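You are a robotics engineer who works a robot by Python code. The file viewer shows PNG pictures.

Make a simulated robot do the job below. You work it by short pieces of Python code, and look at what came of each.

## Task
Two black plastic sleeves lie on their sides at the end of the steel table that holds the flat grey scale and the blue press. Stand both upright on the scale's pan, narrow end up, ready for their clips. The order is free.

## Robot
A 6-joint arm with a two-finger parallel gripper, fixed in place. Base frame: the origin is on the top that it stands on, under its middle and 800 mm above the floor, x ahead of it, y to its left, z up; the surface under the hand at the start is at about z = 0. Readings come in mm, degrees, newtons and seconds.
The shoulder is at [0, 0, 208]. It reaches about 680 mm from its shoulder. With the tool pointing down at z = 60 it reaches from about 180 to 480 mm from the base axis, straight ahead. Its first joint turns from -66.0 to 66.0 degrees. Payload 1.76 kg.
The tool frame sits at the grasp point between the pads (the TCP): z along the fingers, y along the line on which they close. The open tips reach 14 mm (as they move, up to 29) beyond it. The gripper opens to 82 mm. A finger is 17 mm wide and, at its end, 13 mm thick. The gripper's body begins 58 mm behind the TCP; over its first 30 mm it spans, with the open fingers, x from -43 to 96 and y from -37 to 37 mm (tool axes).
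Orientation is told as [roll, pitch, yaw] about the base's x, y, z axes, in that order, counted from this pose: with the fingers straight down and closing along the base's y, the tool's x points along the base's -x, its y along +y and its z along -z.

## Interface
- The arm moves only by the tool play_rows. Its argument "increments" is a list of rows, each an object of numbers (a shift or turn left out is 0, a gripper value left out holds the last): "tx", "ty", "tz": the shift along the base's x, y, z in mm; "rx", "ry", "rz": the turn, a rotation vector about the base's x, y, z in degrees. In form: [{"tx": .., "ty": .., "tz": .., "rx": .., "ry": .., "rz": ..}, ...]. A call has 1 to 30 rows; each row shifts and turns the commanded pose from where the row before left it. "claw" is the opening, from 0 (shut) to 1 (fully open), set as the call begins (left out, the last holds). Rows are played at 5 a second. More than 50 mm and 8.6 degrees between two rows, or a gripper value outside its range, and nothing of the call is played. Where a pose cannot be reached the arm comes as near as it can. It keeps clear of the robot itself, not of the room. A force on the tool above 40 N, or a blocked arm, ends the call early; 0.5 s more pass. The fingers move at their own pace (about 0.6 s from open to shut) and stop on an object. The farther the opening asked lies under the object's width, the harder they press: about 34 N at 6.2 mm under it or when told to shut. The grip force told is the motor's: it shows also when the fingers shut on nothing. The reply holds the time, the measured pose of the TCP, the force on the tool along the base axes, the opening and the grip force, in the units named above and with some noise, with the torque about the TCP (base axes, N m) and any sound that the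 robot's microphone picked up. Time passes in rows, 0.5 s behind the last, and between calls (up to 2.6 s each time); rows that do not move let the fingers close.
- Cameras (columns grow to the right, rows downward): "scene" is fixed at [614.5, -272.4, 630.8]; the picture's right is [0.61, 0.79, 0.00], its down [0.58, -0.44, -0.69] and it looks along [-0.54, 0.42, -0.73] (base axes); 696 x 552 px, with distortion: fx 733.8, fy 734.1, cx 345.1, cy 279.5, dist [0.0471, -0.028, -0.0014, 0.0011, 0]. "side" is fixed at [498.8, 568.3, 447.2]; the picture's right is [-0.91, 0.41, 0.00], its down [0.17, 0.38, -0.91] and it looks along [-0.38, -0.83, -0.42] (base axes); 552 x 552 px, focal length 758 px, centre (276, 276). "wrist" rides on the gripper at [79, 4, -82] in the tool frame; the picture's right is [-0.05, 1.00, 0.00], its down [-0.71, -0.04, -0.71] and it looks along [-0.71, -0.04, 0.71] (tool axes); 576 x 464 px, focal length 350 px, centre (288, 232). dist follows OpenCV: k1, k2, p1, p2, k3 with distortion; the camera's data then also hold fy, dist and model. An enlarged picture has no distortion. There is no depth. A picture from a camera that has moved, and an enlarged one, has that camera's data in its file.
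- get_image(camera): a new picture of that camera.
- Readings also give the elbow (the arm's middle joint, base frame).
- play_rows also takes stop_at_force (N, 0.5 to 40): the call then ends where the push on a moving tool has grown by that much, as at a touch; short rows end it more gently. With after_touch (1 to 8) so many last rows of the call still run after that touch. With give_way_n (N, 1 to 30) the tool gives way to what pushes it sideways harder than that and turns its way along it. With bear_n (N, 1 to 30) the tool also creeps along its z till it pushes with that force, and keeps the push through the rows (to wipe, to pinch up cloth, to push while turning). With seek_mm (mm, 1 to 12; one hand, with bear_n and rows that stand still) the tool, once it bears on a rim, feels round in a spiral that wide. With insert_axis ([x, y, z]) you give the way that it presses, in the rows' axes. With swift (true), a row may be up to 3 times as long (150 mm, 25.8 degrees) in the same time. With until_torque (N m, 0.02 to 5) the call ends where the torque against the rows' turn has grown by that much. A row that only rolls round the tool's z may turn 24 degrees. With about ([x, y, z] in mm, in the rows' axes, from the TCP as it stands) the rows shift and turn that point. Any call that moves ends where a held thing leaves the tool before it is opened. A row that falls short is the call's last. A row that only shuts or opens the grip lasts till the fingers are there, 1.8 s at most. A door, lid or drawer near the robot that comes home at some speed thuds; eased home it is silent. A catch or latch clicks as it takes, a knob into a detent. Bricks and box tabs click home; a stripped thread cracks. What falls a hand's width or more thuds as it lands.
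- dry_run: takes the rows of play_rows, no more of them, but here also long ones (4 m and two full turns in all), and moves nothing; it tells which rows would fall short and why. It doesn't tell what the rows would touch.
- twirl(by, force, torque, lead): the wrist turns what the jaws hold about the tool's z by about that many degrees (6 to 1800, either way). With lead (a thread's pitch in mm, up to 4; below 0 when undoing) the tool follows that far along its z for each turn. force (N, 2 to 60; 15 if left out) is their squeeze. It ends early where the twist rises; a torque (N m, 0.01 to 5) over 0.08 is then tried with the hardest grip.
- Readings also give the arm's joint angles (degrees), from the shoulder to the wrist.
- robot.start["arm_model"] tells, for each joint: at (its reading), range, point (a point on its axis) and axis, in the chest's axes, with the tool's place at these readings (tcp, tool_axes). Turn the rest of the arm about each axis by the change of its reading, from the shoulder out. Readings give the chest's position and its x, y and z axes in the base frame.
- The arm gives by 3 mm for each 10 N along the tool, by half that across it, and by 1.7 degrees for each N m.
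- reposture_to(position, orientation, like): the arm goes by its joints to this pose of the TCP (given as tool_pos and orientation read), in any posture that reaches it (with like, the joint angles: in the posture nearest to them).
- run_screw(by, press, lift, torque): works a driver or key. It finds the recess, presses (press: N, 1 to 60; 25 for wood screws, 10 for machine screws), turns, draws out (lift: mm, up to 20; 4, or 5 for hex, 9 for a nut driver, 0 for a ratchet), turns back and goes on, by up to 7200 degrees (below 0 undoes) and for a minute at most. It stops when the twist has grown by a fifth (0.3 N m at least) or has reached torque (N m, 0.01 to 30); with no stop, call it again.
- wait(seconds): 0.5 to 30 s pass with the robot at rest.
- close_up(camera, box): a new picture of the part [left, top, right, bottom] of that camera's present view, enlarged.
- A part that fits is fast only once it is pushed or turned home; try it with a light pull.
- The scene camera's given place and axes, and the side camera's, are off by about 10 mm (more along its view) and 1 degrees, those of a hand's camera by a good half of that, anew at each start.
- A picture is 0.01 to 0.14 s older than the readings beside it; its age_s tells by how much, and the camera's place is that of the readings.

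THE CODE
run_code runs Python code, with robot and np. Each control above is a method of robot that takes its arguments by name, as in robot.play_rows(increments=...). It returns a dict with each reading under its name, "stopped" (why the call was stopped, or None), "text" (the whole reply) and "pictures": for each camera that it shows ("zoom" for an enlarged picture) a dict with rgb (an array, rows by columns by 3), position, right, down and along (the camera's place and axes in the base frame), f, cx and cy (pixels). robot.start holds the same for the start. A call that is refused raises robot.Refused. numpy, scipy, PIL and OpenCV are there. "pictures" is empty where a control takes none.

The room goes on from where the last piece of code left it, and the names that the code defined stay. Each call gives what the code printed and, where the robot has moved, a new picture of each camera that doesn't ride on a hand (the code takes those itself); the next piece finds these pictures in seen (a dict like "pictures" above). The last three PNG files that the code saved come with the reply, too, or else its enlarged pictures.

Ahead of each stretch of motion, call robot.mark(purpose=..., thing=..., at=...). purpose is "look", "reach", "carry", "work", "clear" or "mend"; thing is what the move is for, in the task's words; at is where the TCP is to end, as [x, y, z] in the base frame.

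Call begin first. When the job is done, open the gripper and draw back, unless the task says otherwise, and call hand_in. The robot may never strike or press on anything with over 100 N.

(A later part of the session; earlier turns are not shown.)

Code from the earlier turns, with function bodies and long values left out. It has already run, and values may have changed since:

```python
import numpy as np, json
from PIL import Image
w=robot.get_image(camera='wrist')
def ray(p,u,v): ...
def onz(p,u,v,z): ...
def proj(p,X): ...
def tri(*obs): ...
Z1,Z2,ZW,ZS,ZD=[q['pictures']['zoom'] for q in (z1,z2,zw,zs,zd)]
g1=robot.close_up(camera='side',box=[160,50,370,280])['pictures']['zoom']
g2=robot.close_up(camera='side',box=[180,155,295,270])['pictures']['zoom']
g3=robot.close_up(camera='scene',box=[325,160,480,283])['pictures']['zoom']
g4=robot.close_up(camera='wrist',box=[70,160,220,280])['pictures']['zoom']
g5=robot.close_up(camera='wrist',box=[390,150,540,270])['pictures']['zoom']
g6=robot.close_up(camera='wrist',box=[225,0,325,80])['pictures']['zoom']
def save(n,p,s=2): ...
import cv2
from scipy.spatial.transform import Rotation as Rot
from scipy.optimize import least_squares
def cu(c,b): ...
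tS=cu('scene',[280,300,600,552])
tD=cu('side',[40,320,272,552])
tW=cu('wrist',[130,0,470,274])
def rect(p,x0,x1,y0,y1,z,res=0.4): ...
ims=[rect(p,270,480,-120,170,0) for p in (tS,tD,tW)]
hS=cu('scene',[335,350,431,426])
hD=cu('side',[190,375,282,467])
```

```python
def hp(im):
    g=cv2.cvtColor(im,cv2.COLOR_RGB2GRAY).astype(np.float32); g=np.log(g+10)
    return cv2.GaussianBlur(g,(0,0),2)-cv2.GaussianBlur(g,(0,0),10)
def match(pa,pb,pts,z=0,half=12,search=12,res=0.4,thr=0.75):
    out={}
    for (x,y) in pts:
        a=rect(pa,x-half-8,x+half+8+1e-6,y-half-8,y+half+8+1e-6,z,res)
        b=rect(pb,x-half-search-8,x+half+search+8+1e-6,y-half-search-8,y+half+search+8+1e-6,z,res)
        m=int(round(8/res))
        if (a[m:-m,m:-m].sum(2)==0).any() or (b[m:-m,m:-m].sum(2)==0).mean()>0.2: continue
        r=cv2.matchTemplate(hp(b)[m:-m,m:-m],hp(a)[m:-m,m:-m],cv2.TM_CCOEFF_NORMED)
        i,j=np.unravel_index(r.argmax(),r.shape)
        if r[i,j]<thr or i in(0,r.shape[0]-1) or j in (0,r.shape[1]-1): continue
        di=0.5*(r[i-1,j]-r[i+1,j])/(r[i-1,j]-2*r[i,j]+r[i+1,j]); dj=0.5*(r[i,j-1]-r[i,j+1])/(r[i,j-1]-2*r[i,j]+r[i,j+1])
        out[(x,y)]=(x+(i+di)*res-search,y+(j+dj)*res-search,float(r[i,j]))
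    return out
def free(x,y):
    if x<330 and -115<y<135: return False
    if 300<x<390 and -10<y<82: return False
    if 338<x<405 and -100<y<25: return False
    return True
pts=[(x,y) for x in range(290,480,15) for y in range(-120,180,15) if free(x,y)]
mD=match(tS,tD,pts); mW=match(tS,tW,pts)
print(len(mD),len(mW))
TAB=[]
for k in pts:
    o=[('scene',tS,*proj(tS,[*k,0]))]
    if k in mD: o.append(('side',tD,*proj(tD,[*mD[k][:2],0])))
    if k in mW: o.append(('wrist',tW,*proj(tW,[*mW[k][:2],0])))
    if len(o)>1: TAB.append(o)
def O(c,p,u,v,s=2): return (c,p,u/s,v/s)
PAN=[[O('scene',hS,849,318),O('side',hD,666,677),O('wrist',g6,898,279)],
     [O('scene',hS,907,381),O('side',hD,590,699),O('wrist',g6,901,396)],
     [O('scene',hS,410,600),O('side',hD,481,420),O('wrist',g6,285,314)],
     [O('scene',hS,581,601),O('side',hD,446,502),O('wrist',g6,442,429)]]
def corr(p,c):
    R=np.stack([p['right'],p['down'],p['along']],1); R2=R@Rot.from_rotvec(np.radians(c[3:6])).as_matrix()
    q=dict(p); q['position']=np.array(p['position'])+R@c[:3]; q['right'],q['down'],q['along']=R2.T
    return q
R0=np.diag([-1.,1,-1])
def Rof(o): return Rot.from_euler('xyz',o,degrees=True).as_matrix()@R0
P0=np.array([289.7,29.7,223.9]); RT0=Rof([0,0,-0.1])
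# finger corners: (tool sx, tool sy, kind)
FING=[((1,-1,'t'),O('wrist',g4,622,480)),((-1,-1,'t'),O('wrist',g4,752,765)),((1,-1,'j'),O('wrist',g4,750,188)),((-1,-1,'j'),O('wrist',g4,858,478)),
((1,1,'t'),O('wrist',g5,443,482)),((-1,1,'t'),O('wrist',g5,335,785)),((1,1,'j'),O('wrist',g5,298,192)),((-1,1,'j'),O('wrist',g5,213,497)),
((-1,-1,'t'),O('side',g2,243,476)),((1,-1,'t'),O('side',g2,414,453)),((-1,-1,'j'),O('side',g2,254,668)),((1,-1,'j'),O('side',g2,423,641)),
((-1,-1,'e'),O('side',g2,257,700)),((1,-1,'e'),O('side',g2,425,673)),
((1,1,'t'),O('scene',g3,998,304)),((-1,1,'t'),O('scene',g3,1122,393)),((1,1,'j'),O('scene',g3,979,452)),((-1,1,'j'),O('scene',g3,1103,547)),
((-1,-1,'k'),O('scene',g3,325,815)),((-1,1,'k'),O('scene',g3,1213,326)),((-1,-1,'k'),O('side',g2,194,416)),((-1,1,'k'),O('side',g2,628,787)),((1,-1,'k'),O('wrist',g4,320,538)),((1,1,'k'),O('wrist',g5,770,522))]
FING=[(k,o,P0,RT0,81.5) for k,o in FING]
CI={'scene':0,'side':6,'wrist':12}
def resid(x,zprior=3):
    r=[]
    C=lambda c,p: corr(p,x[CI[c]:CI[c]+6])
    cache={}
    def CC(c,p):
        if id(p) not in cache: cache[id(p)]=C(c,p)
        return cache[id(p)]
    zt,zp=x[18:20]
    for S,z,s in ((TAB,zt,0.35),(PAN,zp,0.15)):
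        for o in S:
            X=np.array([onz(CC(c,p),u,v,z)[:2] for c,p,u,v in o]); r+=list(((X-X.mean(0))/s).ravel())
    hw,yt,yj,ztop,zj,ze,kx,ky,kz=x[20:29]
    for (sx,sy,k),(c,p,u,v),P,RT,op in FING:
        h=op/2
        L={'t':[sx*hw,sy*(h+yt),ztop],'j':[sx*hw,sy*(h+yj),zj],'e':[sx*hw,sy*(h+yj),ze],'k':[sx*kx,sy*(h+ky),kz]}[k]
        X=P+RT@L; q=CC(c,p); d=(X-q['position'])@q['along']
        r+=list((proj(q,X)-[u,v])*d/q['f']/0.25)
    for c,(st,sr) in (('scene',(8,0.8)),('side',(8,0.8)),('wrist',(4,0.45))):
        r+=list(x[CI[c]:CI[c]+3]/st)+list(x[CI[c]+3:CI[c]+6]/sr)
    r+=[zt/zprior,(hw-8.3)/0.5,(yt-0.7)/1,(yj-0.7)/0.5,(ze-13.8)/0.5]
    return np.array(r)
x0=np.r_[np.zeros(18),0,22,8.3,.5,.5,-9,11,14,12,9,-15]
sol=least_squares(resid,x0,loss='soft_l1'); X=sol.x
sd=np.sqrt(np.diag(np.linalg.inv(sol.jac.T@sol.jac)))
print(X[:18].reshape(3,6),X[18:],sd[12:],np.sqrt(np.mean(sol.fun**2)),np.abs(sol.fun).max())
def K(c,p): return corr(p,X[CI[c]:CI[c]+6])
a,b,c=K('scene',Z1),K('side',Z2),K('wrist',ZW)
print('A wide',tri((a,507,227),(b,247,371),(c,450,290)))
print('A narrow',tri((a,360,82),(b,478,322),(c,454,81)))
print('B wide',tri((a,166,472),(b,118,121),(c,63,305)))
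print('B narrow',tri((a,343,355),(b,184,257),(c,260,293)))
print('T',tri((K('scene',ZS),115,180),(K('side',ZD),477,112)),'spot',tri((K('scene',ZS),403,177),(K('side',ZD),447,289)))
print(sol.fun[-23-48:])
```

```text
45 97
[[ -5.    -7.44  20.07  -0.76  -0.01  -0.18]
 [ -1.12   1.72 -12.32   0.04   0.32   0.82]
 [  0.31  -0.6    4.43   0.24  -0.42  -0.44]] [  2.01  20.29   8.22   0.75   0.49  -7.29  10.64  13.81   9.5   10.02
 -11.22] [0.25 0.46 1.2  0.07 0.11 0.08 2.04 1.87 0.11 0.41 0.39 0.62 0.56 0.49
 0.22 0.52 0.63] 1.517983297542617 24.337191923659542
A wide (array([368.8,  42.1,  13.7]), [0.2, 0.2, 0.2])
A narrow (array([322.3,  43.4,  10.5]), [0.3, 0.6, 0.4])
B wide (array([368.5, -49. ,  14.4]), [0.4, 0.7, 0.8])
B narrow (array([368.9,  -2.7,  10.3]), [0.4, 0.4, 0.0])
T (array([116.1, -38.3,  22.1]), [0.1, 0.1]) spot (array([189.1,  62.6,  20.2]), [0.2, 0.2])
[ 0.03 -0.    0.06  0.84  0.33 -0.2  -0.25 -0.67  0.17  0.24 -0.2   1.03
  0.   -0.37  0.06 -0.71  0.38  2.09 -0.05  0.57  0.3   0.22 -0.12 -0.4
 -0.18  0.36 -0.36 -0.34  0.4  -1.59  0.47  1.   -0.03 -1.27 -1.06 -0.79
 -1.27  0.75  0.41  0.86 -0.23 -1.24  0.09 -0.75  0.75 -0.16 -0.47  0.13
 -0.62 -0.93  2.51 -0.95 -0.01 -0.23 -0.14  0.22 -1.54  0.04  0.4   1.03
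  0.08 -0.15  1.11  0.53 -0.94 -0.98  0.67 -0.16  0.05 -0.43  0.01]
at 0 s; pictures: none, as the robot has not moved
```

```python
def bad(o):
    Y=np.array([onz(K(c,p),u,v,X[18])[:2] for c,p,u,v in o]); return np.abs(Y-Y.mean(0)).max()>0.9
TAB=[o for o in TAB if not bad(o)]
sol=least_squares(resid,X,loss='soft_l1',kwargs=dict(zprior=0.7)); X=sol.x
print(X[:18].reshape(3,6),X[18:],np.sqrt(np.mean(sol.fun**2)))
aS=cu('scene',[395,380,483,450]); aD=cu('side',[150,425,226,501]); aW=cu('wrist',[262,60,362,140])
bS=cu('scene',[355,436,443,506]); bD=cu('side',[104,388,180,464]); bW=cu('wrist',[187,90,287,170])
save('aS',aS,1.5);save('aD',aD,1.5);save('aW',aW,1.5)
```

```text
[[ -5.57  -7.22  15.16  -0.76   0.01  -0.19]
 [ -0.81   1.89 -17.89   0.03   0.32   0.8 ]
 [  0.26  -0.46   3.48   0.26  -0.41  -0.43]] [  0.12  18.6    8.29   1.08   0.8   -7.46  10.63  13.83   9.57  10.45
 -11.4 ] 0.30703492491385087
at 0 s; pictures: aS.png, aD.png, aW.png
```

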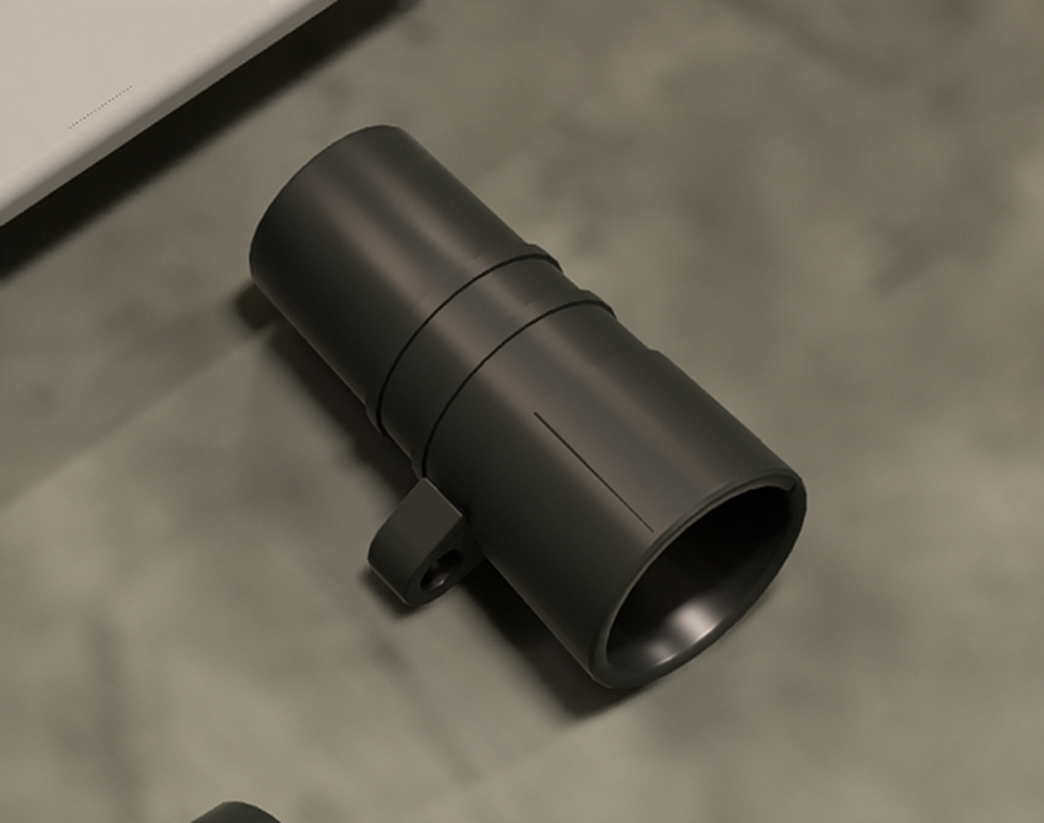

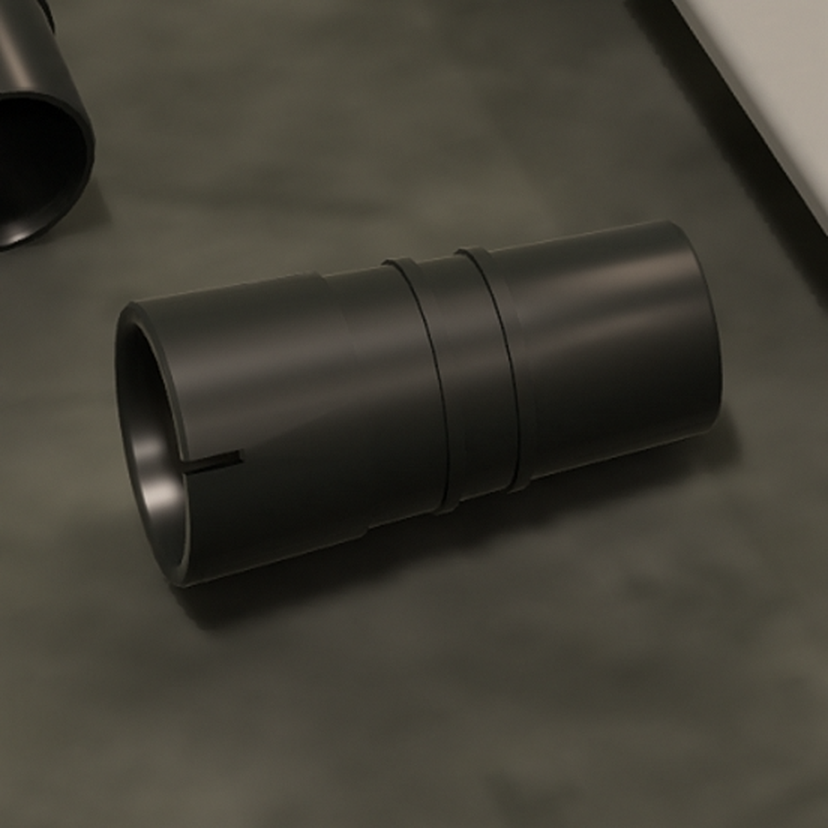

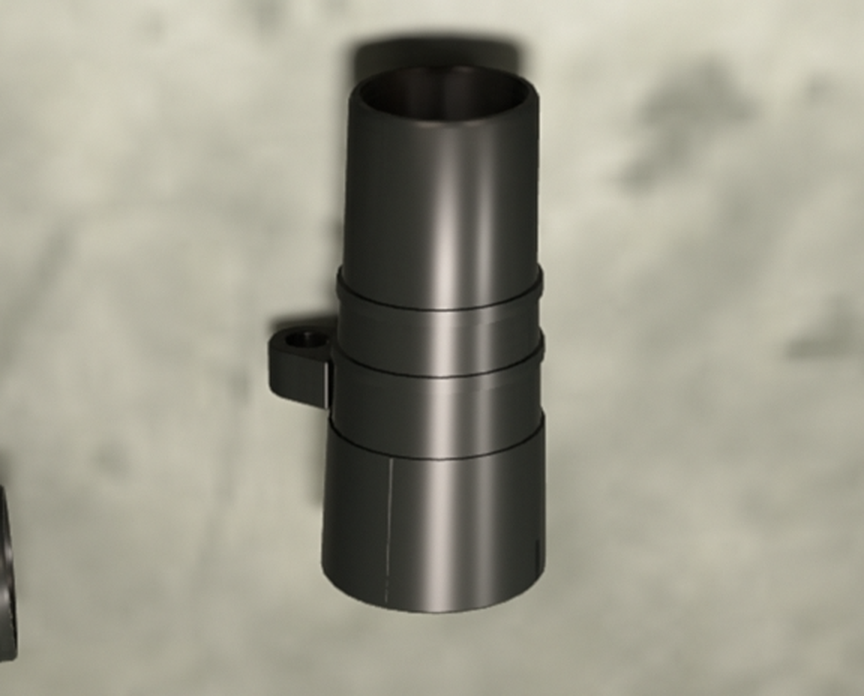

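```python
def circ(c,a,r,n=720):
    a=a/np.linalg.norm(a); e=np.cross(a,[0.3,0.2,0.9]); e/=np.linalg.norm(e); f=np.cross(a,e)
    t=np.linspace(0,2*np.pi,n)[:,None]; return c+r*(np.cos(t)*e+np.sin(t)*f)
def fitsl(data,x0,s=1.5):
    def res(x):
        N,W,rn,rw=x[:3],x[3:6],x[6],x[7]; r=[]
        for p,pn,pw in data:
            for c,rad,P in ((N,rn,pn),(W,rw,pw)):
                uv=proj(p,circ(c,W-N,rad)).astype(np.float64); k=((c-p['position'])@p['along'])/p['f']
                for q in P:
                    q=np.array(q)/s; i=np.linalg.norm(uv[:-1]-q,axis=1).argmin(); t=uv[i+1]-uv[i]; t/=np.linalg.norm(t)
                    d=q-uv[i]; r.append((t[0]*d[1]-t[1]*d[0])*k)
        return np.array(r)
    so=least_squares(res,x0,diff_step=1e-4); x=so.x; ax=x[3:6]-x[:3]; L=np.linalg.norm(ax)
    print(x,'L',round(L,1),'az',np.degrees(np.arctan2(ax[1],ax[0])).round(1),'el',np.degrees(np.arcsin(ax[2]/L)).round(1),'rms',np.sqrt(np.mean(so.fun**2)).round(2))
    return x
dA=lambda:[(K('scene',aS),[(250,260),(258,225),(290,175),(340,137),(380,125),(400,129)],[(592,672),(622,688),(680,668),(740,620),(790,555),(806,505),(797,477)]),
(K('side',aD),[(670,221),(695,255),(715,320),(722,385),(714,430)],[(132,301),(116,340),(118,420),(145,530),(180,587)]),
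(K('wrist',aW),[(349,100),(380,73),(445,64),(510,73),(540,98)],[(322,565),(360,600),(435,612),(510,598),(545,568)])]
SA=fitsl(dA(),np.array([322,43,10,369,42,12,10,12.]))
print('lug',tri((K('scene',aS),426/1.5,479/1.5),(K('wrist',aW),328/1.5,363/1.5)),tri((K('scene',aS),466/1.5,518/1.5),(K('wrist',aW),328/1.5,408/1.5)))
for q in [(35,190),(330,20),(650,320),(330,535),(115,180),(178,172),(288,112)]:
    print(onz(K('scene',ZS),*q,18.6))
print('edge',onz(K('wrist',g6),0,352,17),onz(K('wrist',g6),576,322,17))
save('bS',bS,1.5);save('bD',bD,1.5);save('bW',bW,1.5)
```

```text
[322.73  43.59   8.89 369.09  42.12  11.82   9.03  11.63] L 46.5 az -1.8 el 3.6 rms 0.12
lug (array([347.8,  31.8,  10. ]), [0.1, 0.1]) (array([352.5,  31.8,  10.1]), [0.0, 0.0])
[ 96.8  -68.71  18.6 ]
[89.41 96.19 18.6 ]
[310.54  95.5   18.6 ]
[310.65 -67.42  18.6 ]
[113.01 -38.05  18.6 ]
[125.84 -13.64  18.6 ]
[125.85  45.64  18.6 ]
edge [309.2  -25.58  17.  ] [309.34  52.23  17.  ]
at 0 s; pictures: bS.png, bD.png, bW.png
```

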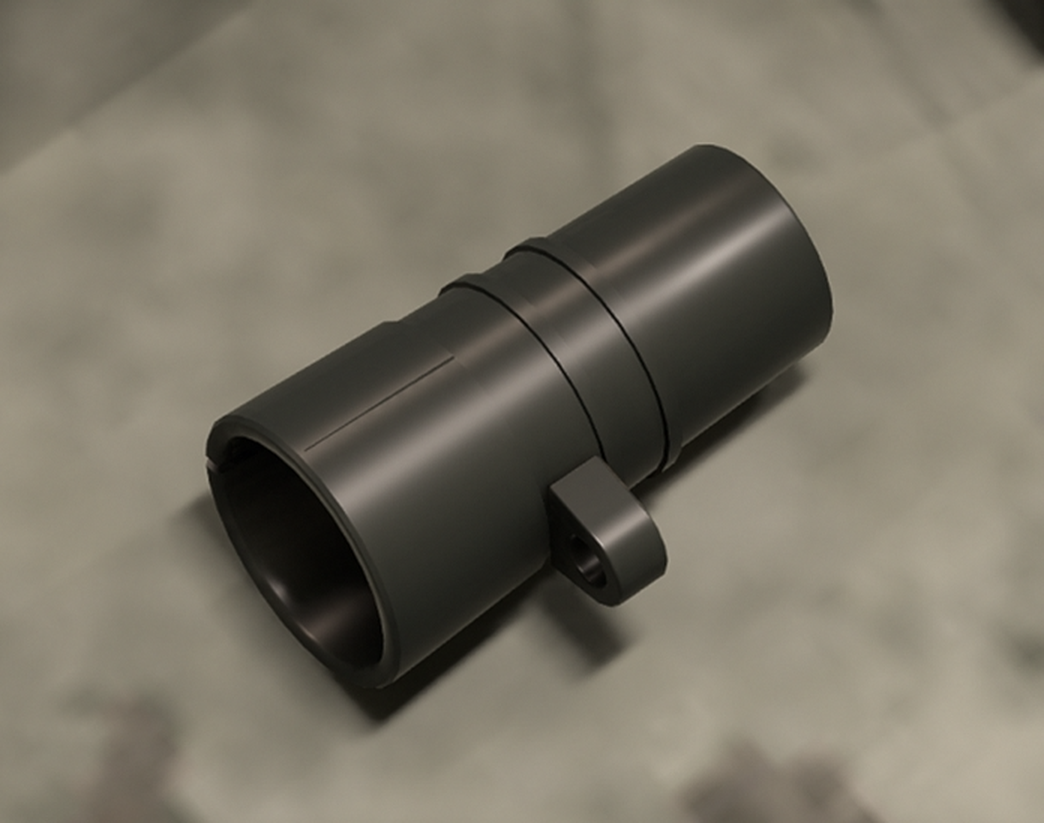

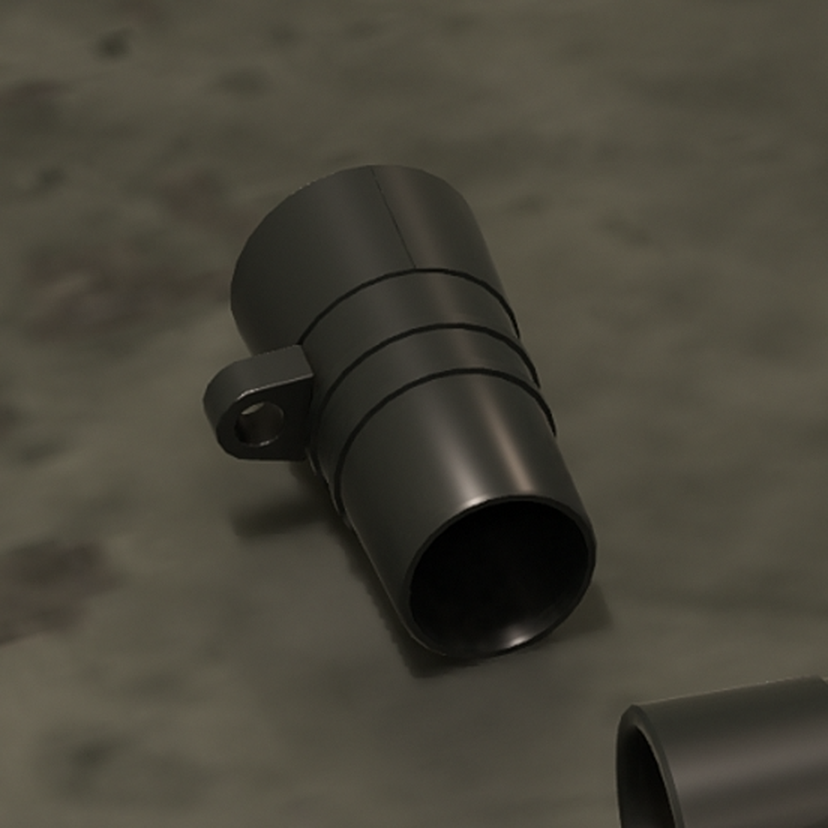

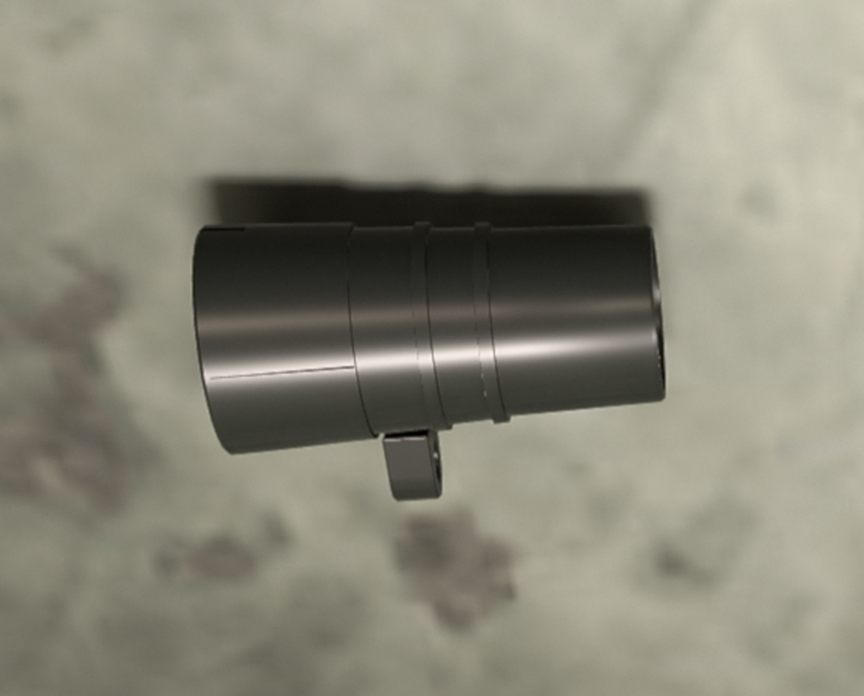

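```python
dB=lambda:[(K('scene',bS),[(698,145),(730,150),(780,193),(820,260),(832,310),(823,342)],[(220,419),(206,450),(220,515),(270,605),(335,672),(380,688)]),
(K('side',bD),[(408,620),(435,651),(480,658),(545,635),(587,590),(595,545)],[(232,305),(245,245),(295,192),(375,165),(430,173),(460,195)]),
(K('wrist',bW),[(652,226),(660,275),(665,345),(664,400)],[(205,226),(193,270),(199,350),(214,420),(232,453)])]
SB=fitsl(dB(),np.array([369,-3,9,369,-49,12,9,12.]))
print('lugB',tri((K('scene',bS),597/1.5,456/1.5),(K('side',bD),313/1.5,374/1.5)))
W0=K('wrist',w['pictures']['wrist'])
print('standing',[onz(W0,*q,47).round(0) for q in [(523,70),(553,88),(548,22)]])
AM=robot.start['arm_model']; CH=np.array(robot.start['chest position'])
def fk(q):
    R=np.eye(3); t=np.zeros(3)
    for i in range(7):
        ax=np.array(AM['axis'][i]); 
        if not ax.any(): continue
        Ri=Rot.from_rotvec(ax/np.linalg.norm(ax)*np.radians(q[i]-AM['at'][i])).as_matrix(); p=np.array(AM['point'][i])
        t=t+R@(p-Ri@p); R=R@Ri
    return R@AM['tcp']+t+CH, R@np.array(AM['tool_axes']).T
def ik(P,R,q0=None):
    q0=np.array(AM['at'] if q0 is None else q0,float)
    def r(q):
        p,Rr=fk(q); return np.r_[p-P,200*Rot.from_matrix(Rr@R.T).as_rotvec(),q[2]]
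    s=least_squares(r,q0); return s.x.round(1),round(float(np.abs(s.fun).max()),2)
def grasp(S,tilt,s_tip=13.5,clear=1.5,reach=28.6):
    N,W=S[:3],S[3:6]; h=(W-N)*[1,1,0]; h/=np.linalg.norm(h); t=np.radians(tilt); up=np.array([0,0,1.])
    z=h*np.sin(t)-up*np.cos(t); x=-h*np.cos(t)-up*np.sin(t); R=np.stack([x,np.cross(z,x),z],1)
    tip=N+h*s_tip; tip[2]=X[18]+clear+8.5*np.sin(t)
    return tip-z*reach,R
def place(Nt,Wt,xy,yaw,zb):
    # Nt,Wt: sleeve ends in the tool frame
    a=(Nt-Wt)/np.linalg.norm(Nt-Wt); y=np.array([0,1.,0]); y-=a*(a@y); y/=np.linalg.norm(y)
    R=Rot.from_euler('z',yaw,degrees=True).as_matrix()@np.stack([np.cross(y,a),y,a],0)
    return np.array([*xy,zb])-R@Wt,R
for S,yy,yaws in ((SA,49,(0,10)),(SB,-21,(0,-10,-25))):
  for tilt in (24,27,30):
    P,R=grasp(S,tilt); print('grasp',tilt,P,ik(P,R))
    for xx in (210,225):
      for yaw in yaws:
        Pp,Rp=place(R.T@(S[:3]-P),R.T@(S[3:6]-P),(xx,yy),yaw,19); print('   ',xx,yaw,Pp,ik(Pp,Rp),ik(Pp+[0,0,25],Rp)[0][5],ik(Pp-30*Rp[:,2],Rp)[0][5])
```

```text
[369.42  -2.42   9.06 368.91 -48.92  11.56   8.75  11.62] L 46.6 az -90.6 el 3.1 rms 0.1
lugB (array([378.4, -27.7,  16.9]), [0.1, 0.1])
standing [array([316., 190.,  47.]), array([330., 217.,  47.]), array([286., 193.,  47.])]
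grasp 24 [324.6   43.53  31.21] (array([-12. ,  21.1,   0. , 129.3,   5.6,   6.2,  12.1]), 0.0)
    210 0 [232.15  49.    62.2 ] (array([ -9.2,  65.6,  -0. ,  67.3,  18.7, 117.7, -13.5]), 0.0) 119.9 126.2
    210 10 [231.81  52.85  62.2 ] (array([-12.3,  65.6,   0. ,  66.9,   4.8, 117.2,  -3.4]), 0.0) 119.6 126.5
    225 0 [247.15  49.    62.2 ] (array([ -8.5,  69.2,   0. ,  59.6,  15.3, 121.5, -10.2]), 0.0) 123.6 131.7
    225 10 [246.81  52.85  62.2 ] (array([-11.7,  69.4,  -0. ,  58.9,   3.1, 121.3,  -2. ]), 0.0) 123.5 132.4
grasp 27 [323.25  43.57  30.96] (array([-12.8,  20.6,  -0. , 132.1,   6.6,   1. ,  13. ]), 0.0)
    210 0 [231.99  49.    63.57] (array([ -9.5,  63. ,  -0. ,  69.9,  21.1, 114.9, -15.5]), 0.0) 117.3 122.8
    210 10 [231.66  52.82  63.57] (array([-12.4,  62.7,  -0. ,  69.7,   5.5, 114.2,  -4. ]), 0.0) 116.8 123.0
    225 0 [246.99  49.    63.57] (array([ -8.7,  66.3,   0. ,  62.7,  17. , 118.4, -11.6]), 0.0) 120.7 127.7
    225 10 [246.66  52.82  63.57] (array([-11.8,  66.4,   0. ,  62.2,   3.5, 118.1,  -2.3]), 0.0) 120.5 128.2
grasp 30 [321.93  43.61  30.64] (array([-13.7,  20.4,   0. , 134.8,   7.7,  -4.2,  14.1]), 0.0)
    210 0 [231.75  49.    64.9 ] (array([-10. ,  60.4,  -0. ,  72.4,  24.3, 112.2, -18.2]), 0.0) 114.7 119.6
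    210 10 [231.42  52.78  64.9 ] (array([-12.6,  59.9,   0. ,  72.6,   6.4, 111.2,  -4.8]), 0.0) 114.0 119.6
    225 0 [246.75  49.    64.9 ] (array([ -9.1,  63.5,  -0. ,  65.6,  19.2, 115.4, -13.4]), 0.0) 117.9 124.0
    225 10 [246.42  52.78  64.9 ] (array([-11.8,  63.4,   0. ,  65.4,   3.9, 114.8,  -2.8]), 0.0) 117.5 124.2
grasp 24 [369.4   -4.29  31.21] (array([-16.3,  45.8,   0. ,  86. ,  36.7,  49.4,  78.9]), 0.0)
    210 0 [232.01 -21.    62.52] (array([  3.8,  63.9,  -0. ,  69.9,  -8.2, 115.5,   6.1]), 0.0) 117.9 124.1
    210 -10 [231.68 -24.82  62.52] (array([  6.8,  63.9,   0. ,  69.9,   7. , 115.4,  -5.2]), 0.0) 117.9 124.1
    210 -25 [229.95 -30.3   62.52] (array([ 11.5,  64.2,   0. ,  70.5,  29. , 116.8, -21.4]), 0.0) 118.8 123.8
    225 0 [247.01 -21.    62.52] (array([  3.4,  67.5,  -0. ,  62.3,  -6.5, 119.4,   4.5]), 0.0) 121.7 129.5
    225 -10 [246.68 -24.82  62.52] (array([  6.6,  67.5,   0. ,  62.3,   6.5, 119.4,  -4.4]), 0.0) 121.7 129.5
    225 -25 [244.95 -30.3   62.52] (array([ 11.4,  67.3,   0. ,  63.6,  25.9, 120.2, -17.8]), 0.0) 122.2 128.4
grasp 27 [369.42  -2.93  30.96] (array([-18.3,  47.7,   0. ,  84.3,  41.4,  49.5,  77.2]), 0.0)
    210 0 [231.84 -21.    63.88] (array([  3.9,  61.1,   0. ,  72.6,  -9.5, 112.6,   7.1]), 0.0) 115.2 120.8
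    210 -10 [231.51 -24.79  63.88] (array([  6.6,  61.1,  -0. ,  72.6,   8.1, 112.5,  -6.1]), 0.0) 115.2 120.8
    210 -25 [229.79 -30.23  63.88] (array([ 11. ,  61.8,  -0. ,  72.8,  32.5, 114.3, -24.4]), 0.0) 116.5 120.8
    225 0 [246.84 -21.    63.88] (array([  3.6,  64.6,   0. ,  65.4,  -7.4, 116.3,   5.2]), 0.0) 118.8 125.6
    225 -10 [246.51 -24.79  63.88] (array([  6.5,  64.6,  -0. ,  65.4,   7.3, 116.3,  -5.1]), 0.0) 118.8 125.6
    225 -25 [244.79 -30.23  63.88] (array([ 11. ,  64.7,  -0. ,  66.2,  28.7, 117.5, -20.1]), 0.0) 119.6 125.0
grasp 30 [369.43  -1.62  30.64] (array([-20.2,  49.7,  -0. ,  82.4,  46.1,  49.6,  75.3]), 0.0)
    210 0 [231.59 -21.    65.21] (array([  4.2,  58.4,  -0. ,  75.3, -11.3, 109.7,   8.7]), 0.0) 112.5 117.6
    210 -10 [231.26 -24.75  65.21] (array([  6.4,  58.3,  -0. ,  75.4,   9.7, 109.6,  -7.5]), 0.0) 112.5 117.6
    210 -25 [229.57 -30.12  65.21] (array([ 23.4,  56.8,  -0. ,  85.7, -87.7,  87.3,  88.7]), 34.46) 114.1 117.9
    225 0 [246.59 -21.    65.21] (array([  3.7,  61.7,   0. ,  68.4,  -8.5, 113.1,   6.1]), 0.0) 115.9 121.9
    225 -10 [246.26 -24.75  65.21] (array([  6.3,  61.7,   0. ,  68.4,   8.4, 113.1,  -6.1]), 0.0) 115.9 121.9
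    225 -25 [244.57 -30.12  65.21] (array([ 10.5,  62.2,  -0. ,  68.7,  32.2, 114.8, -23.1]), 0.0) 117.0 121.7
at 0 s; pictures: none, as the robot has not moved
```

```python
CP=P0.copy(); CR=RT0.copy()
def bez(C,u):
    C=[np.array(c,float) for c in C]
    while len(C)>1: C=[a*(1-u)+b*u for a,b in zip(C,C[1:])]
    return C[0]
def ease(n,a=0.3):
    t=(np.arange(n)+.5)/n; v=np.minimum(1,np.minimum(t,1-t)/a); return np.cumsum(v)/v.sum()
def plan(ctrl,R1,n,rw=(0,1),P=None,R=None):
    P=CP if P is None else P; R=CR if R is None else R
    rv=Rot.from_matrix(R1@R.T).as_rotvec()
    return [(bez([P]+list(ctrl),u),Rot.from_rotvec(rv*float(bez(rw,u))).as_matrix()@R) for u in ease(n)]
def rows(poses):
    P,R=CP,CR; out=[]
    for p,r in poses:
        d=p-P; rv=np.degrees(Rot.from_matrix(r@R.T).as_rotvec())
        out.append(dict(zip(('tx','ty','tz','rx','ry','rz'),[round(float(v),3) for v in (*d,*rv)]))); P,R=p,r
    return out
def go(poses,claw=None,**kw):
    global CP,CR,last
    if claw is not None: kw['claw']=claw
    last=robot.play_rows(increments=rows(poses),**kw)
    CP,CR=poses[-1]
    if last['stopped']: CP,CR=np.array(last['tool_pos']),Rof(last['orientation'])
    print(last['text']); print('cmd',CP,Rot.from_matrix(CR@R0).as_euler('xyz',degrees=True))
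    return last
PA,RA=grasp(SA,30)
pre=PA+[-6,0,30]
pl=plan([pre+[-14,0,70],pre],RA,10)
print(robot.dry_run(increments=rows(pl))['text'])
robot.mark(purpose='reach',thing='first black plastic sleeve',at=[float(v) for v in PA.round(1)])
r1=go(pl,claw=0.46)
w1=robot.get_image(camera='wrist')['pictures']['wrist']; save('w1',w1)
def around(c,Pt,hw):
    base=robot.start['pictures'][c]; u,v=proj(K(c,base),Pt); h=hw*(552/696 if c=='scene' else 1)
    return cu(c,[u-hw,v-h,u+hw,v+h])
s1=around('scene',[330,43,35],65); d1=around('side',[330,43,35],55); save('s1',s1); save('d1',d1)
```

```text
every row is in reach
t: 2.5
tool_pos: [317.0, 42.9, 60.9]
orientation: [-0.4, -29.9, -1.4]
force: [0.8, 0.5, -0.1]
ft_torque: [0.02, 0.02, 0.03]
opening: 37.2
finger_force: 0.0
joint angles: [-13.6, 11.9, 0.0, 136.1, 7.8, 3.0, 12.7]
elbow: [66.5, 16.2, 428.0]
joints allow a turn about the tool's z of: [160.0, -180.0]
chest position: [-0.7, -1.2, 207.3]
chest axes: [[1.0, 0.0, 0.0], [0.0, 1.0, 0.0], [0.0, 0.0, 1.0]]
cmd [315.93  43.61  60.64] [  0.   -30.    -1.81]
at 2 s; pictures: scene, side, w1.png, s1.png, d1.png
```

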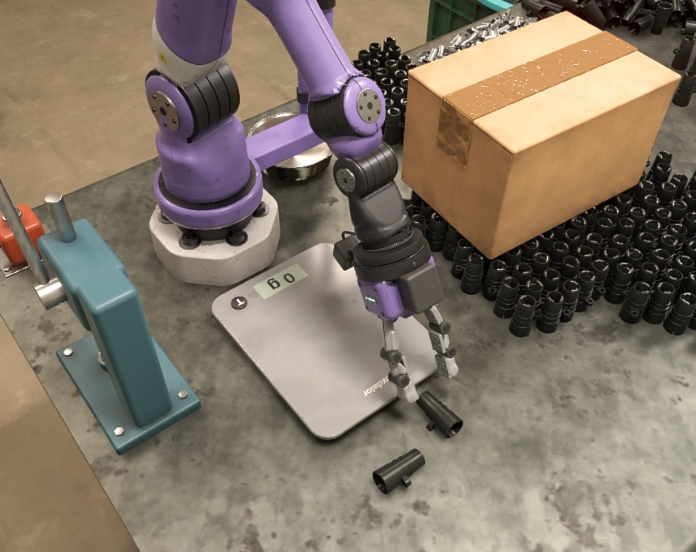

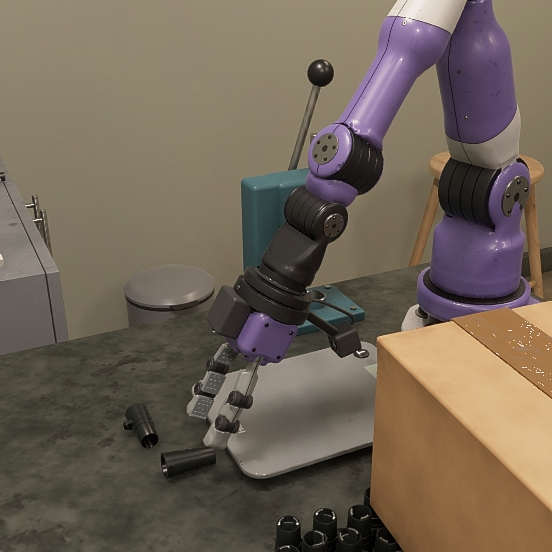

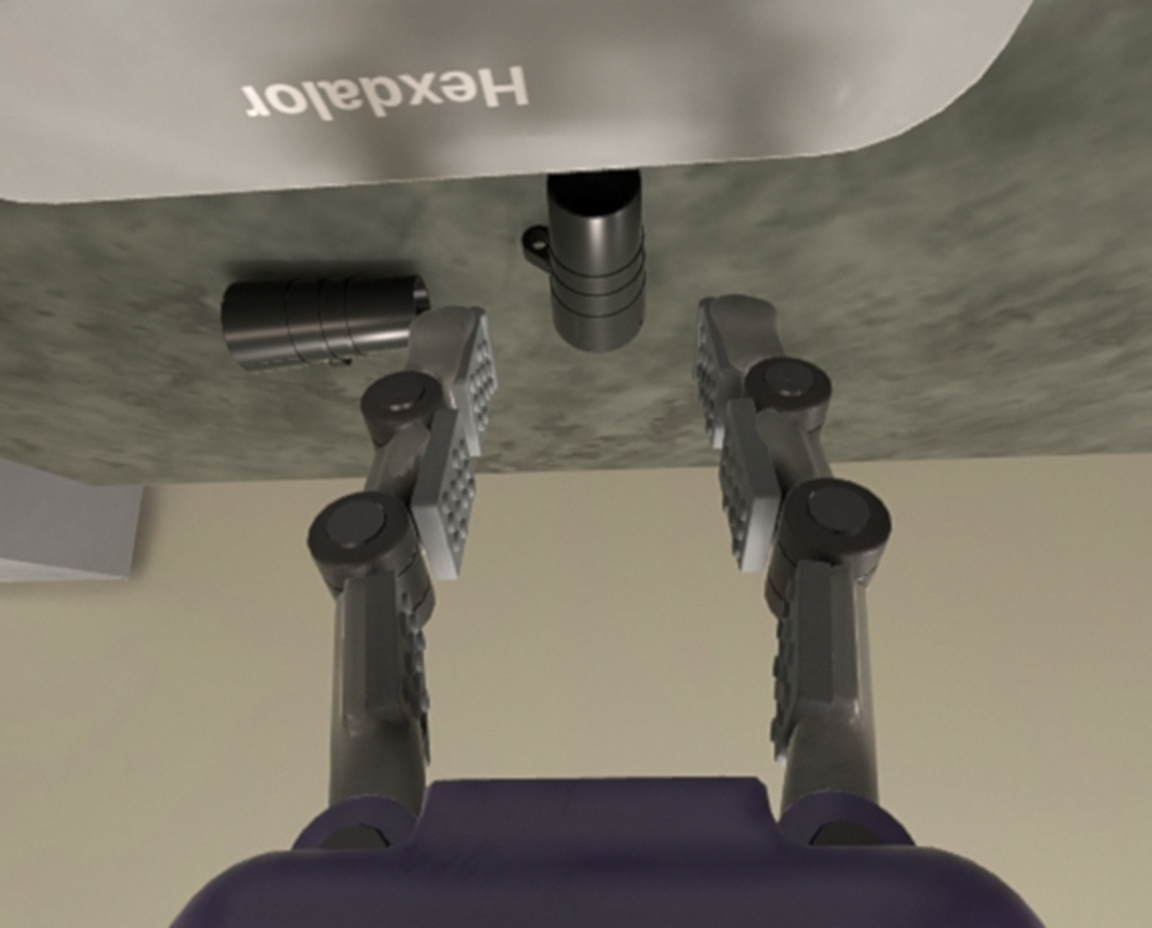

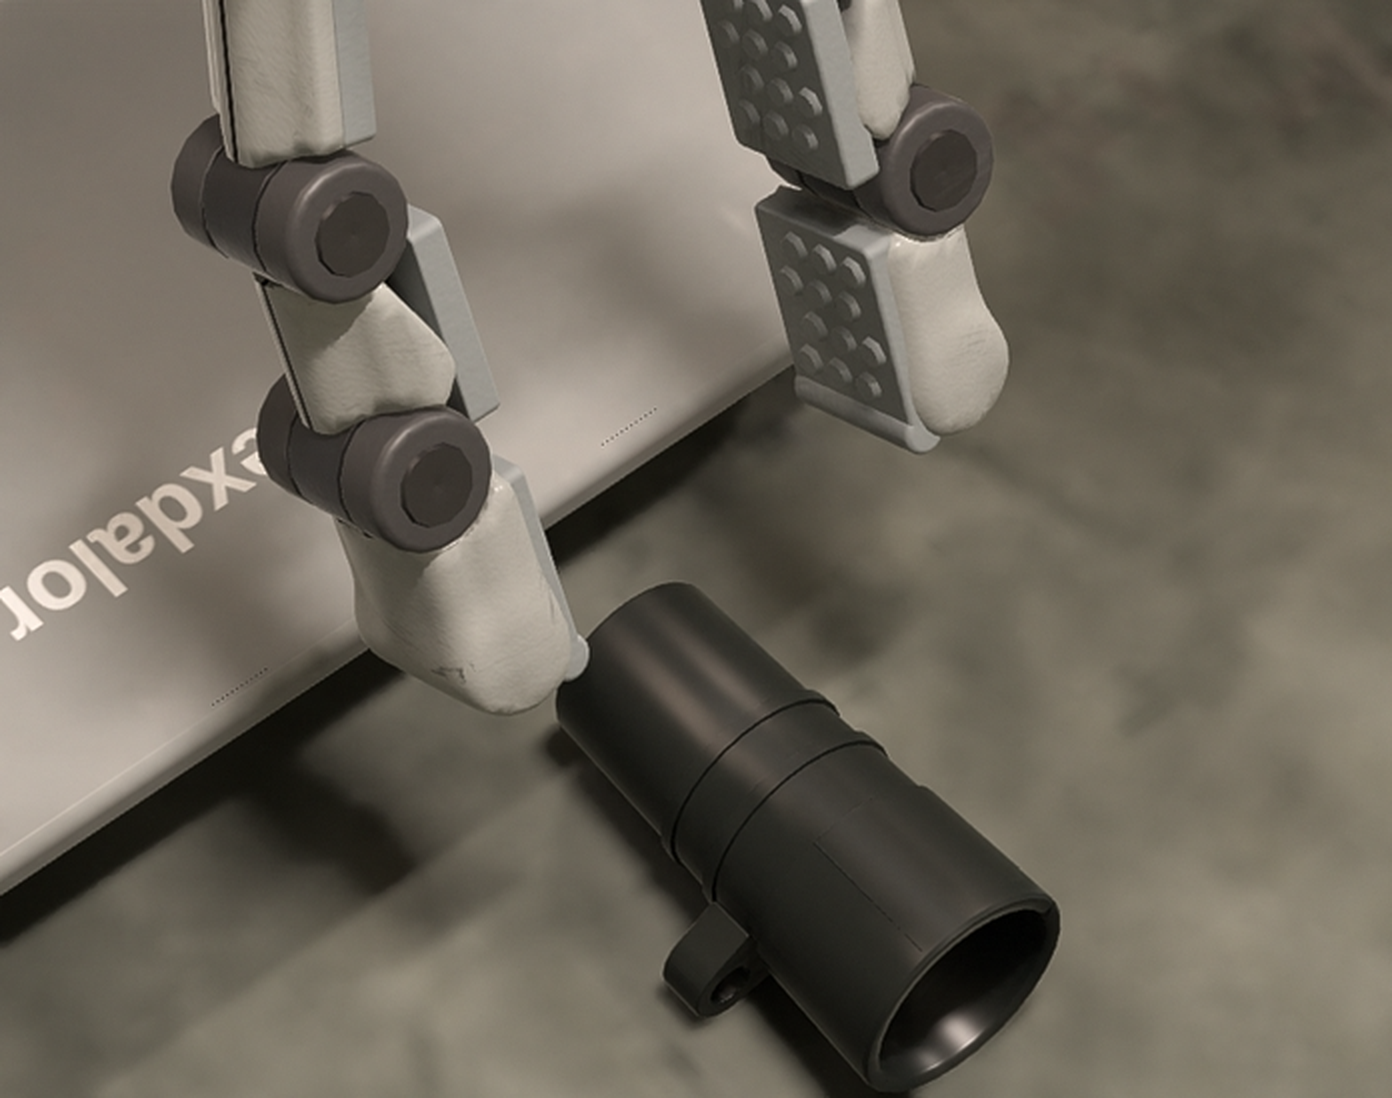

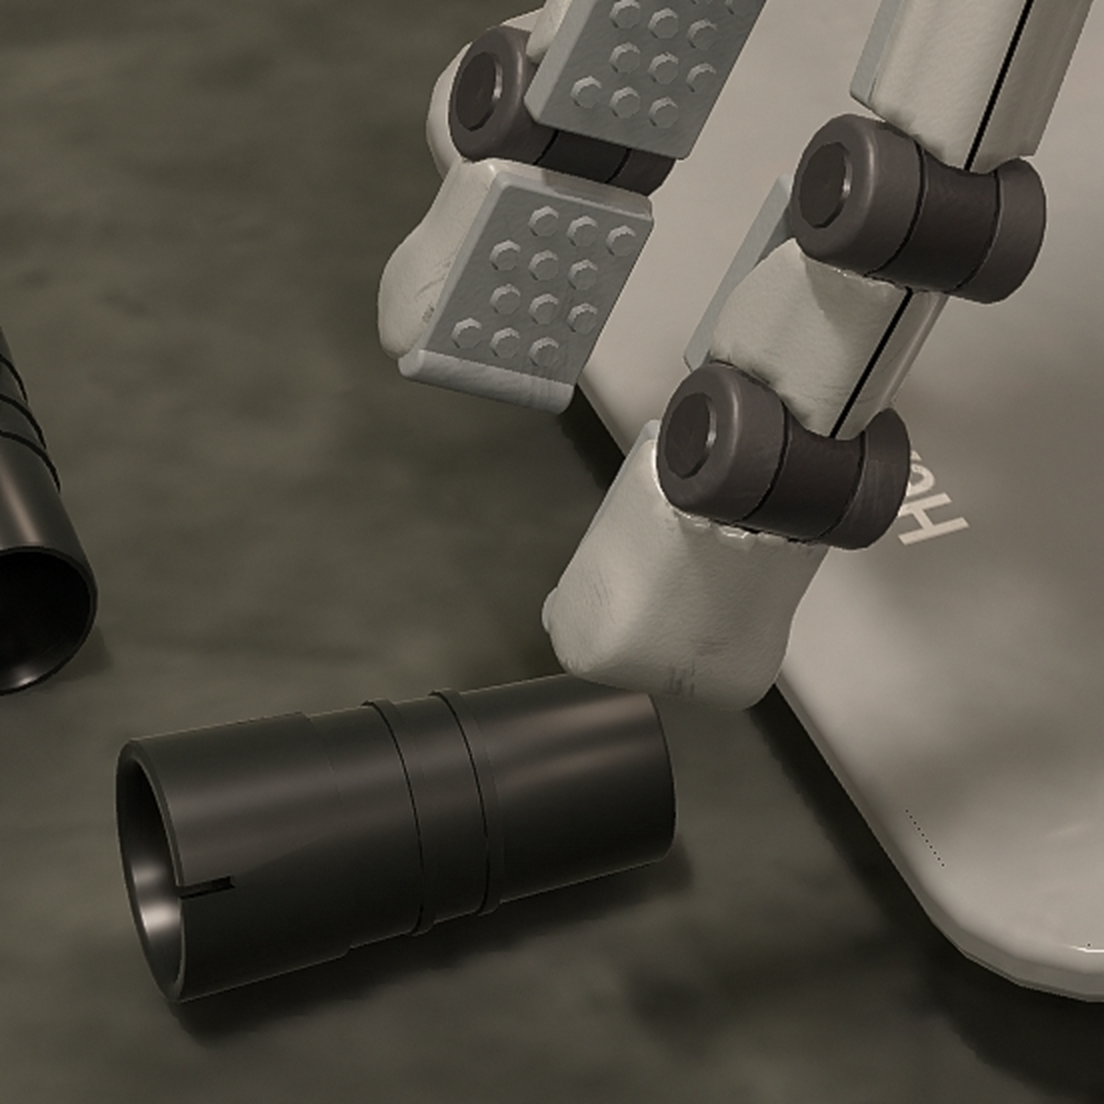

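```python
P1=np.array(r1['tool_pos']); R1=Rof(r1['orientation'])
ks,kd,kw_=K('scene',s1),K('side',d1),K('wrist',w1)
def T2(a,b): return tri((ks,a[0]/2,a[1]/2),(kd,b[0]/2,b[1]/2))
for n,a,b in (('kR',(437,484),(476,90)),('kL',(945,168),(688,434))):
    q,e=T2(a,b); print(n,q,e,R1.T@(q-P1))
def onplane(p,u,v,P,n):
    o,d=ray(p,u,v); return o+d*((P-o)@n)/(d@n)
for q in [(400,376),(562,412),(418,349),(576,386)]:
    Y=onplane(kd,q[0]/2,q[1]/2,P1-19.4*R1[:,1],R1[:,1]); print('side',Y,R1.T@(Y-P1))
for q in [(797,396),(915,451),(799,374),(912,425)]:
    Y=onplane(ks,q[0]/2,q[1]/2,P1+19.4*R1[:,1],R1[:,1]); print('scene',Y,R1.T@(Y-P1))
for q in [(402,392),(789,378),(356,520),(838,506)]:
    Y=onplane(kw_,q[0]/2,q[1]/2,P1+9.57*R1[:,0],R1[:,0]); print('wrist knuckle',R1.T@(Y-P1))
for q in [(66,315),(541,304)]:
    Y=onplane(W0,q[0],q[1],P0+9.57*RT0[:,0],RT0[:,0]); print('open knuckle',RT0.T@(Y-P0))
def overlay(p,S_list,s=2,extra=()):
    im=cv2.resize(p['rgb'],None,fx=s,fy=s,interpolation=cv2.INTER_CUBIC)
    for S in S_list:
        for c,r in ((S[:3],S[6]),(S[3:6],S[7])):
            for q in proj(p,circ(c,S[3:6]-S[:3],r,60))*s: cv2.circle(im,tuple(int(round(v)) for v in q),1,(0,255,0),-1)
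    for e in extra: cv2.circle(im,tuple(int(round(v)) for v in proj(p,e)*s),3,(255,0,0),-1)
    return Image.fromarray(im)
w1z=cu('wrist',[100,0,400,240])
panpts=[onz(K(o[0][0],o[0][1]),o[0][2],o[0][3],X[19]) for o in PAN]
overlay(K('wrist',w1z),[SA,SB],extra=panpts).save('ov.png')
```

```text
kR [324.9  13.7  65.4] [0.1, 0.1] [ -9.71 -28.99   0.59]
kL [326.5  71.9  65.2] [0.1, 0.1] [-9.76 29.23  0.45]
side [336.96  22.83  43.07] [ -8.83 -19.4   25.78]
side [321.74  23.2   34.55] [  8.61 -19.4   25.58]
side [335.09  22.89  45.52] [ -8.43 -19.4   22.73]
side [320.25  23.26  37.04] [  8.66 -19.4   22.68]
scene [322.18  62.    34.2 ] [ 9.23 19.4  25.36]
scene [337.05  61.64  42.65] [-7.88 19.4  25.45]
scene [321.97  62.03  37.39] [ 7.82 19.4  22.49]
scene [336.15  61.68  45.63] [-8.58 19.4  22.42]
wrist knuckle [  9.57 -27.42   4.65]
wrist knuckle [ 9.57 31.04  4.7 ]
wrist knuckle [  9.57 -28.44 -21.06]
wrist knuckle [  9.57  31.78 -20.92]
open knuckle [  9.57 -51.51 -38.62]
open knuckle [  9.57  51.13 -38.33]
at 2 s; pictures: ov.png
```

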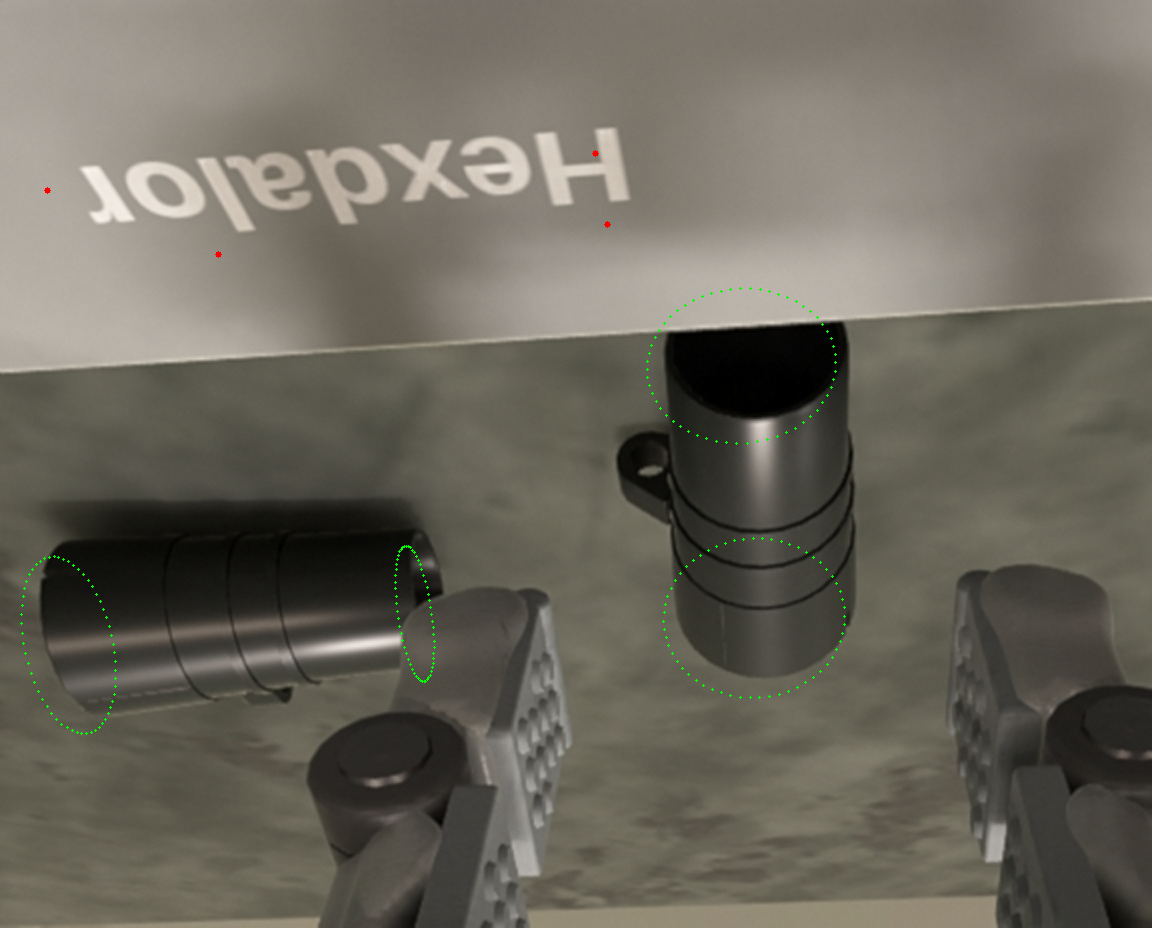

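```python
HE_t=RT0.T@(W0['position']-P0); HE_R=RT0.T@np.stack([W0['right'],W0['down'],W0['along']],1)
def KW(p,r):
    P=np.array(r['tool_pos']); R=Rof(r['orientation']); q=dict(p); q['position']=P+R@HE_t; q['right'],q['down'],q['along']=(R@HE_R).T; return q
overlay(KW(w1z,r1),[SA,SB],extra=panpts).save('ov.png')
PA,RA=grasp(SA,30,s_tip=13.5,clear=1.3,reach=27.7); print(PA)
off=0.7*(CP-P1)
robot.mark(purpose='reach',thing='first black plastic sleeve',at=[float(v) for v in PA.round(1)])
r2=go(plan([PA+off],RA,6),stop_at_force=6)
s2=around('scene',[335,43,20],58); d2=around('side',[335,43,20],46); save('s2',s2); save('d2',d2)
```

```text
[322.38  43.6   29.66]
t: 4.3
tool_pos: [321.6, 44.0, 30.2]
orientation: [0.0, -30.1, -1.6]
force: [-0.3, 0.1, 0.7]
ft_torque: [0.01, 0.01, 0.02]
opening: 37.2
finger_force: 0.0
joint angles: [-13.2, 20.4, 0.0, 135.3, 7.3, -4.9, 13.5]
elbow: [99.9, 27.7, 416.8]
joints allow a turn about the tool's z of: [150.0, -180.0]
chest position: [-0.7, -1.2, 207.3]
chest axes: [[1.0, 0.0, 0.0], [0.0, 1.0, 0.0], [0.0, 0.0, 1.0]]
cmd [321.64  44.1   29.48] [  0.   -30.    -1.81]
at 4 s; pictures: scene, side, ov.png, s2.png, d2.png
```

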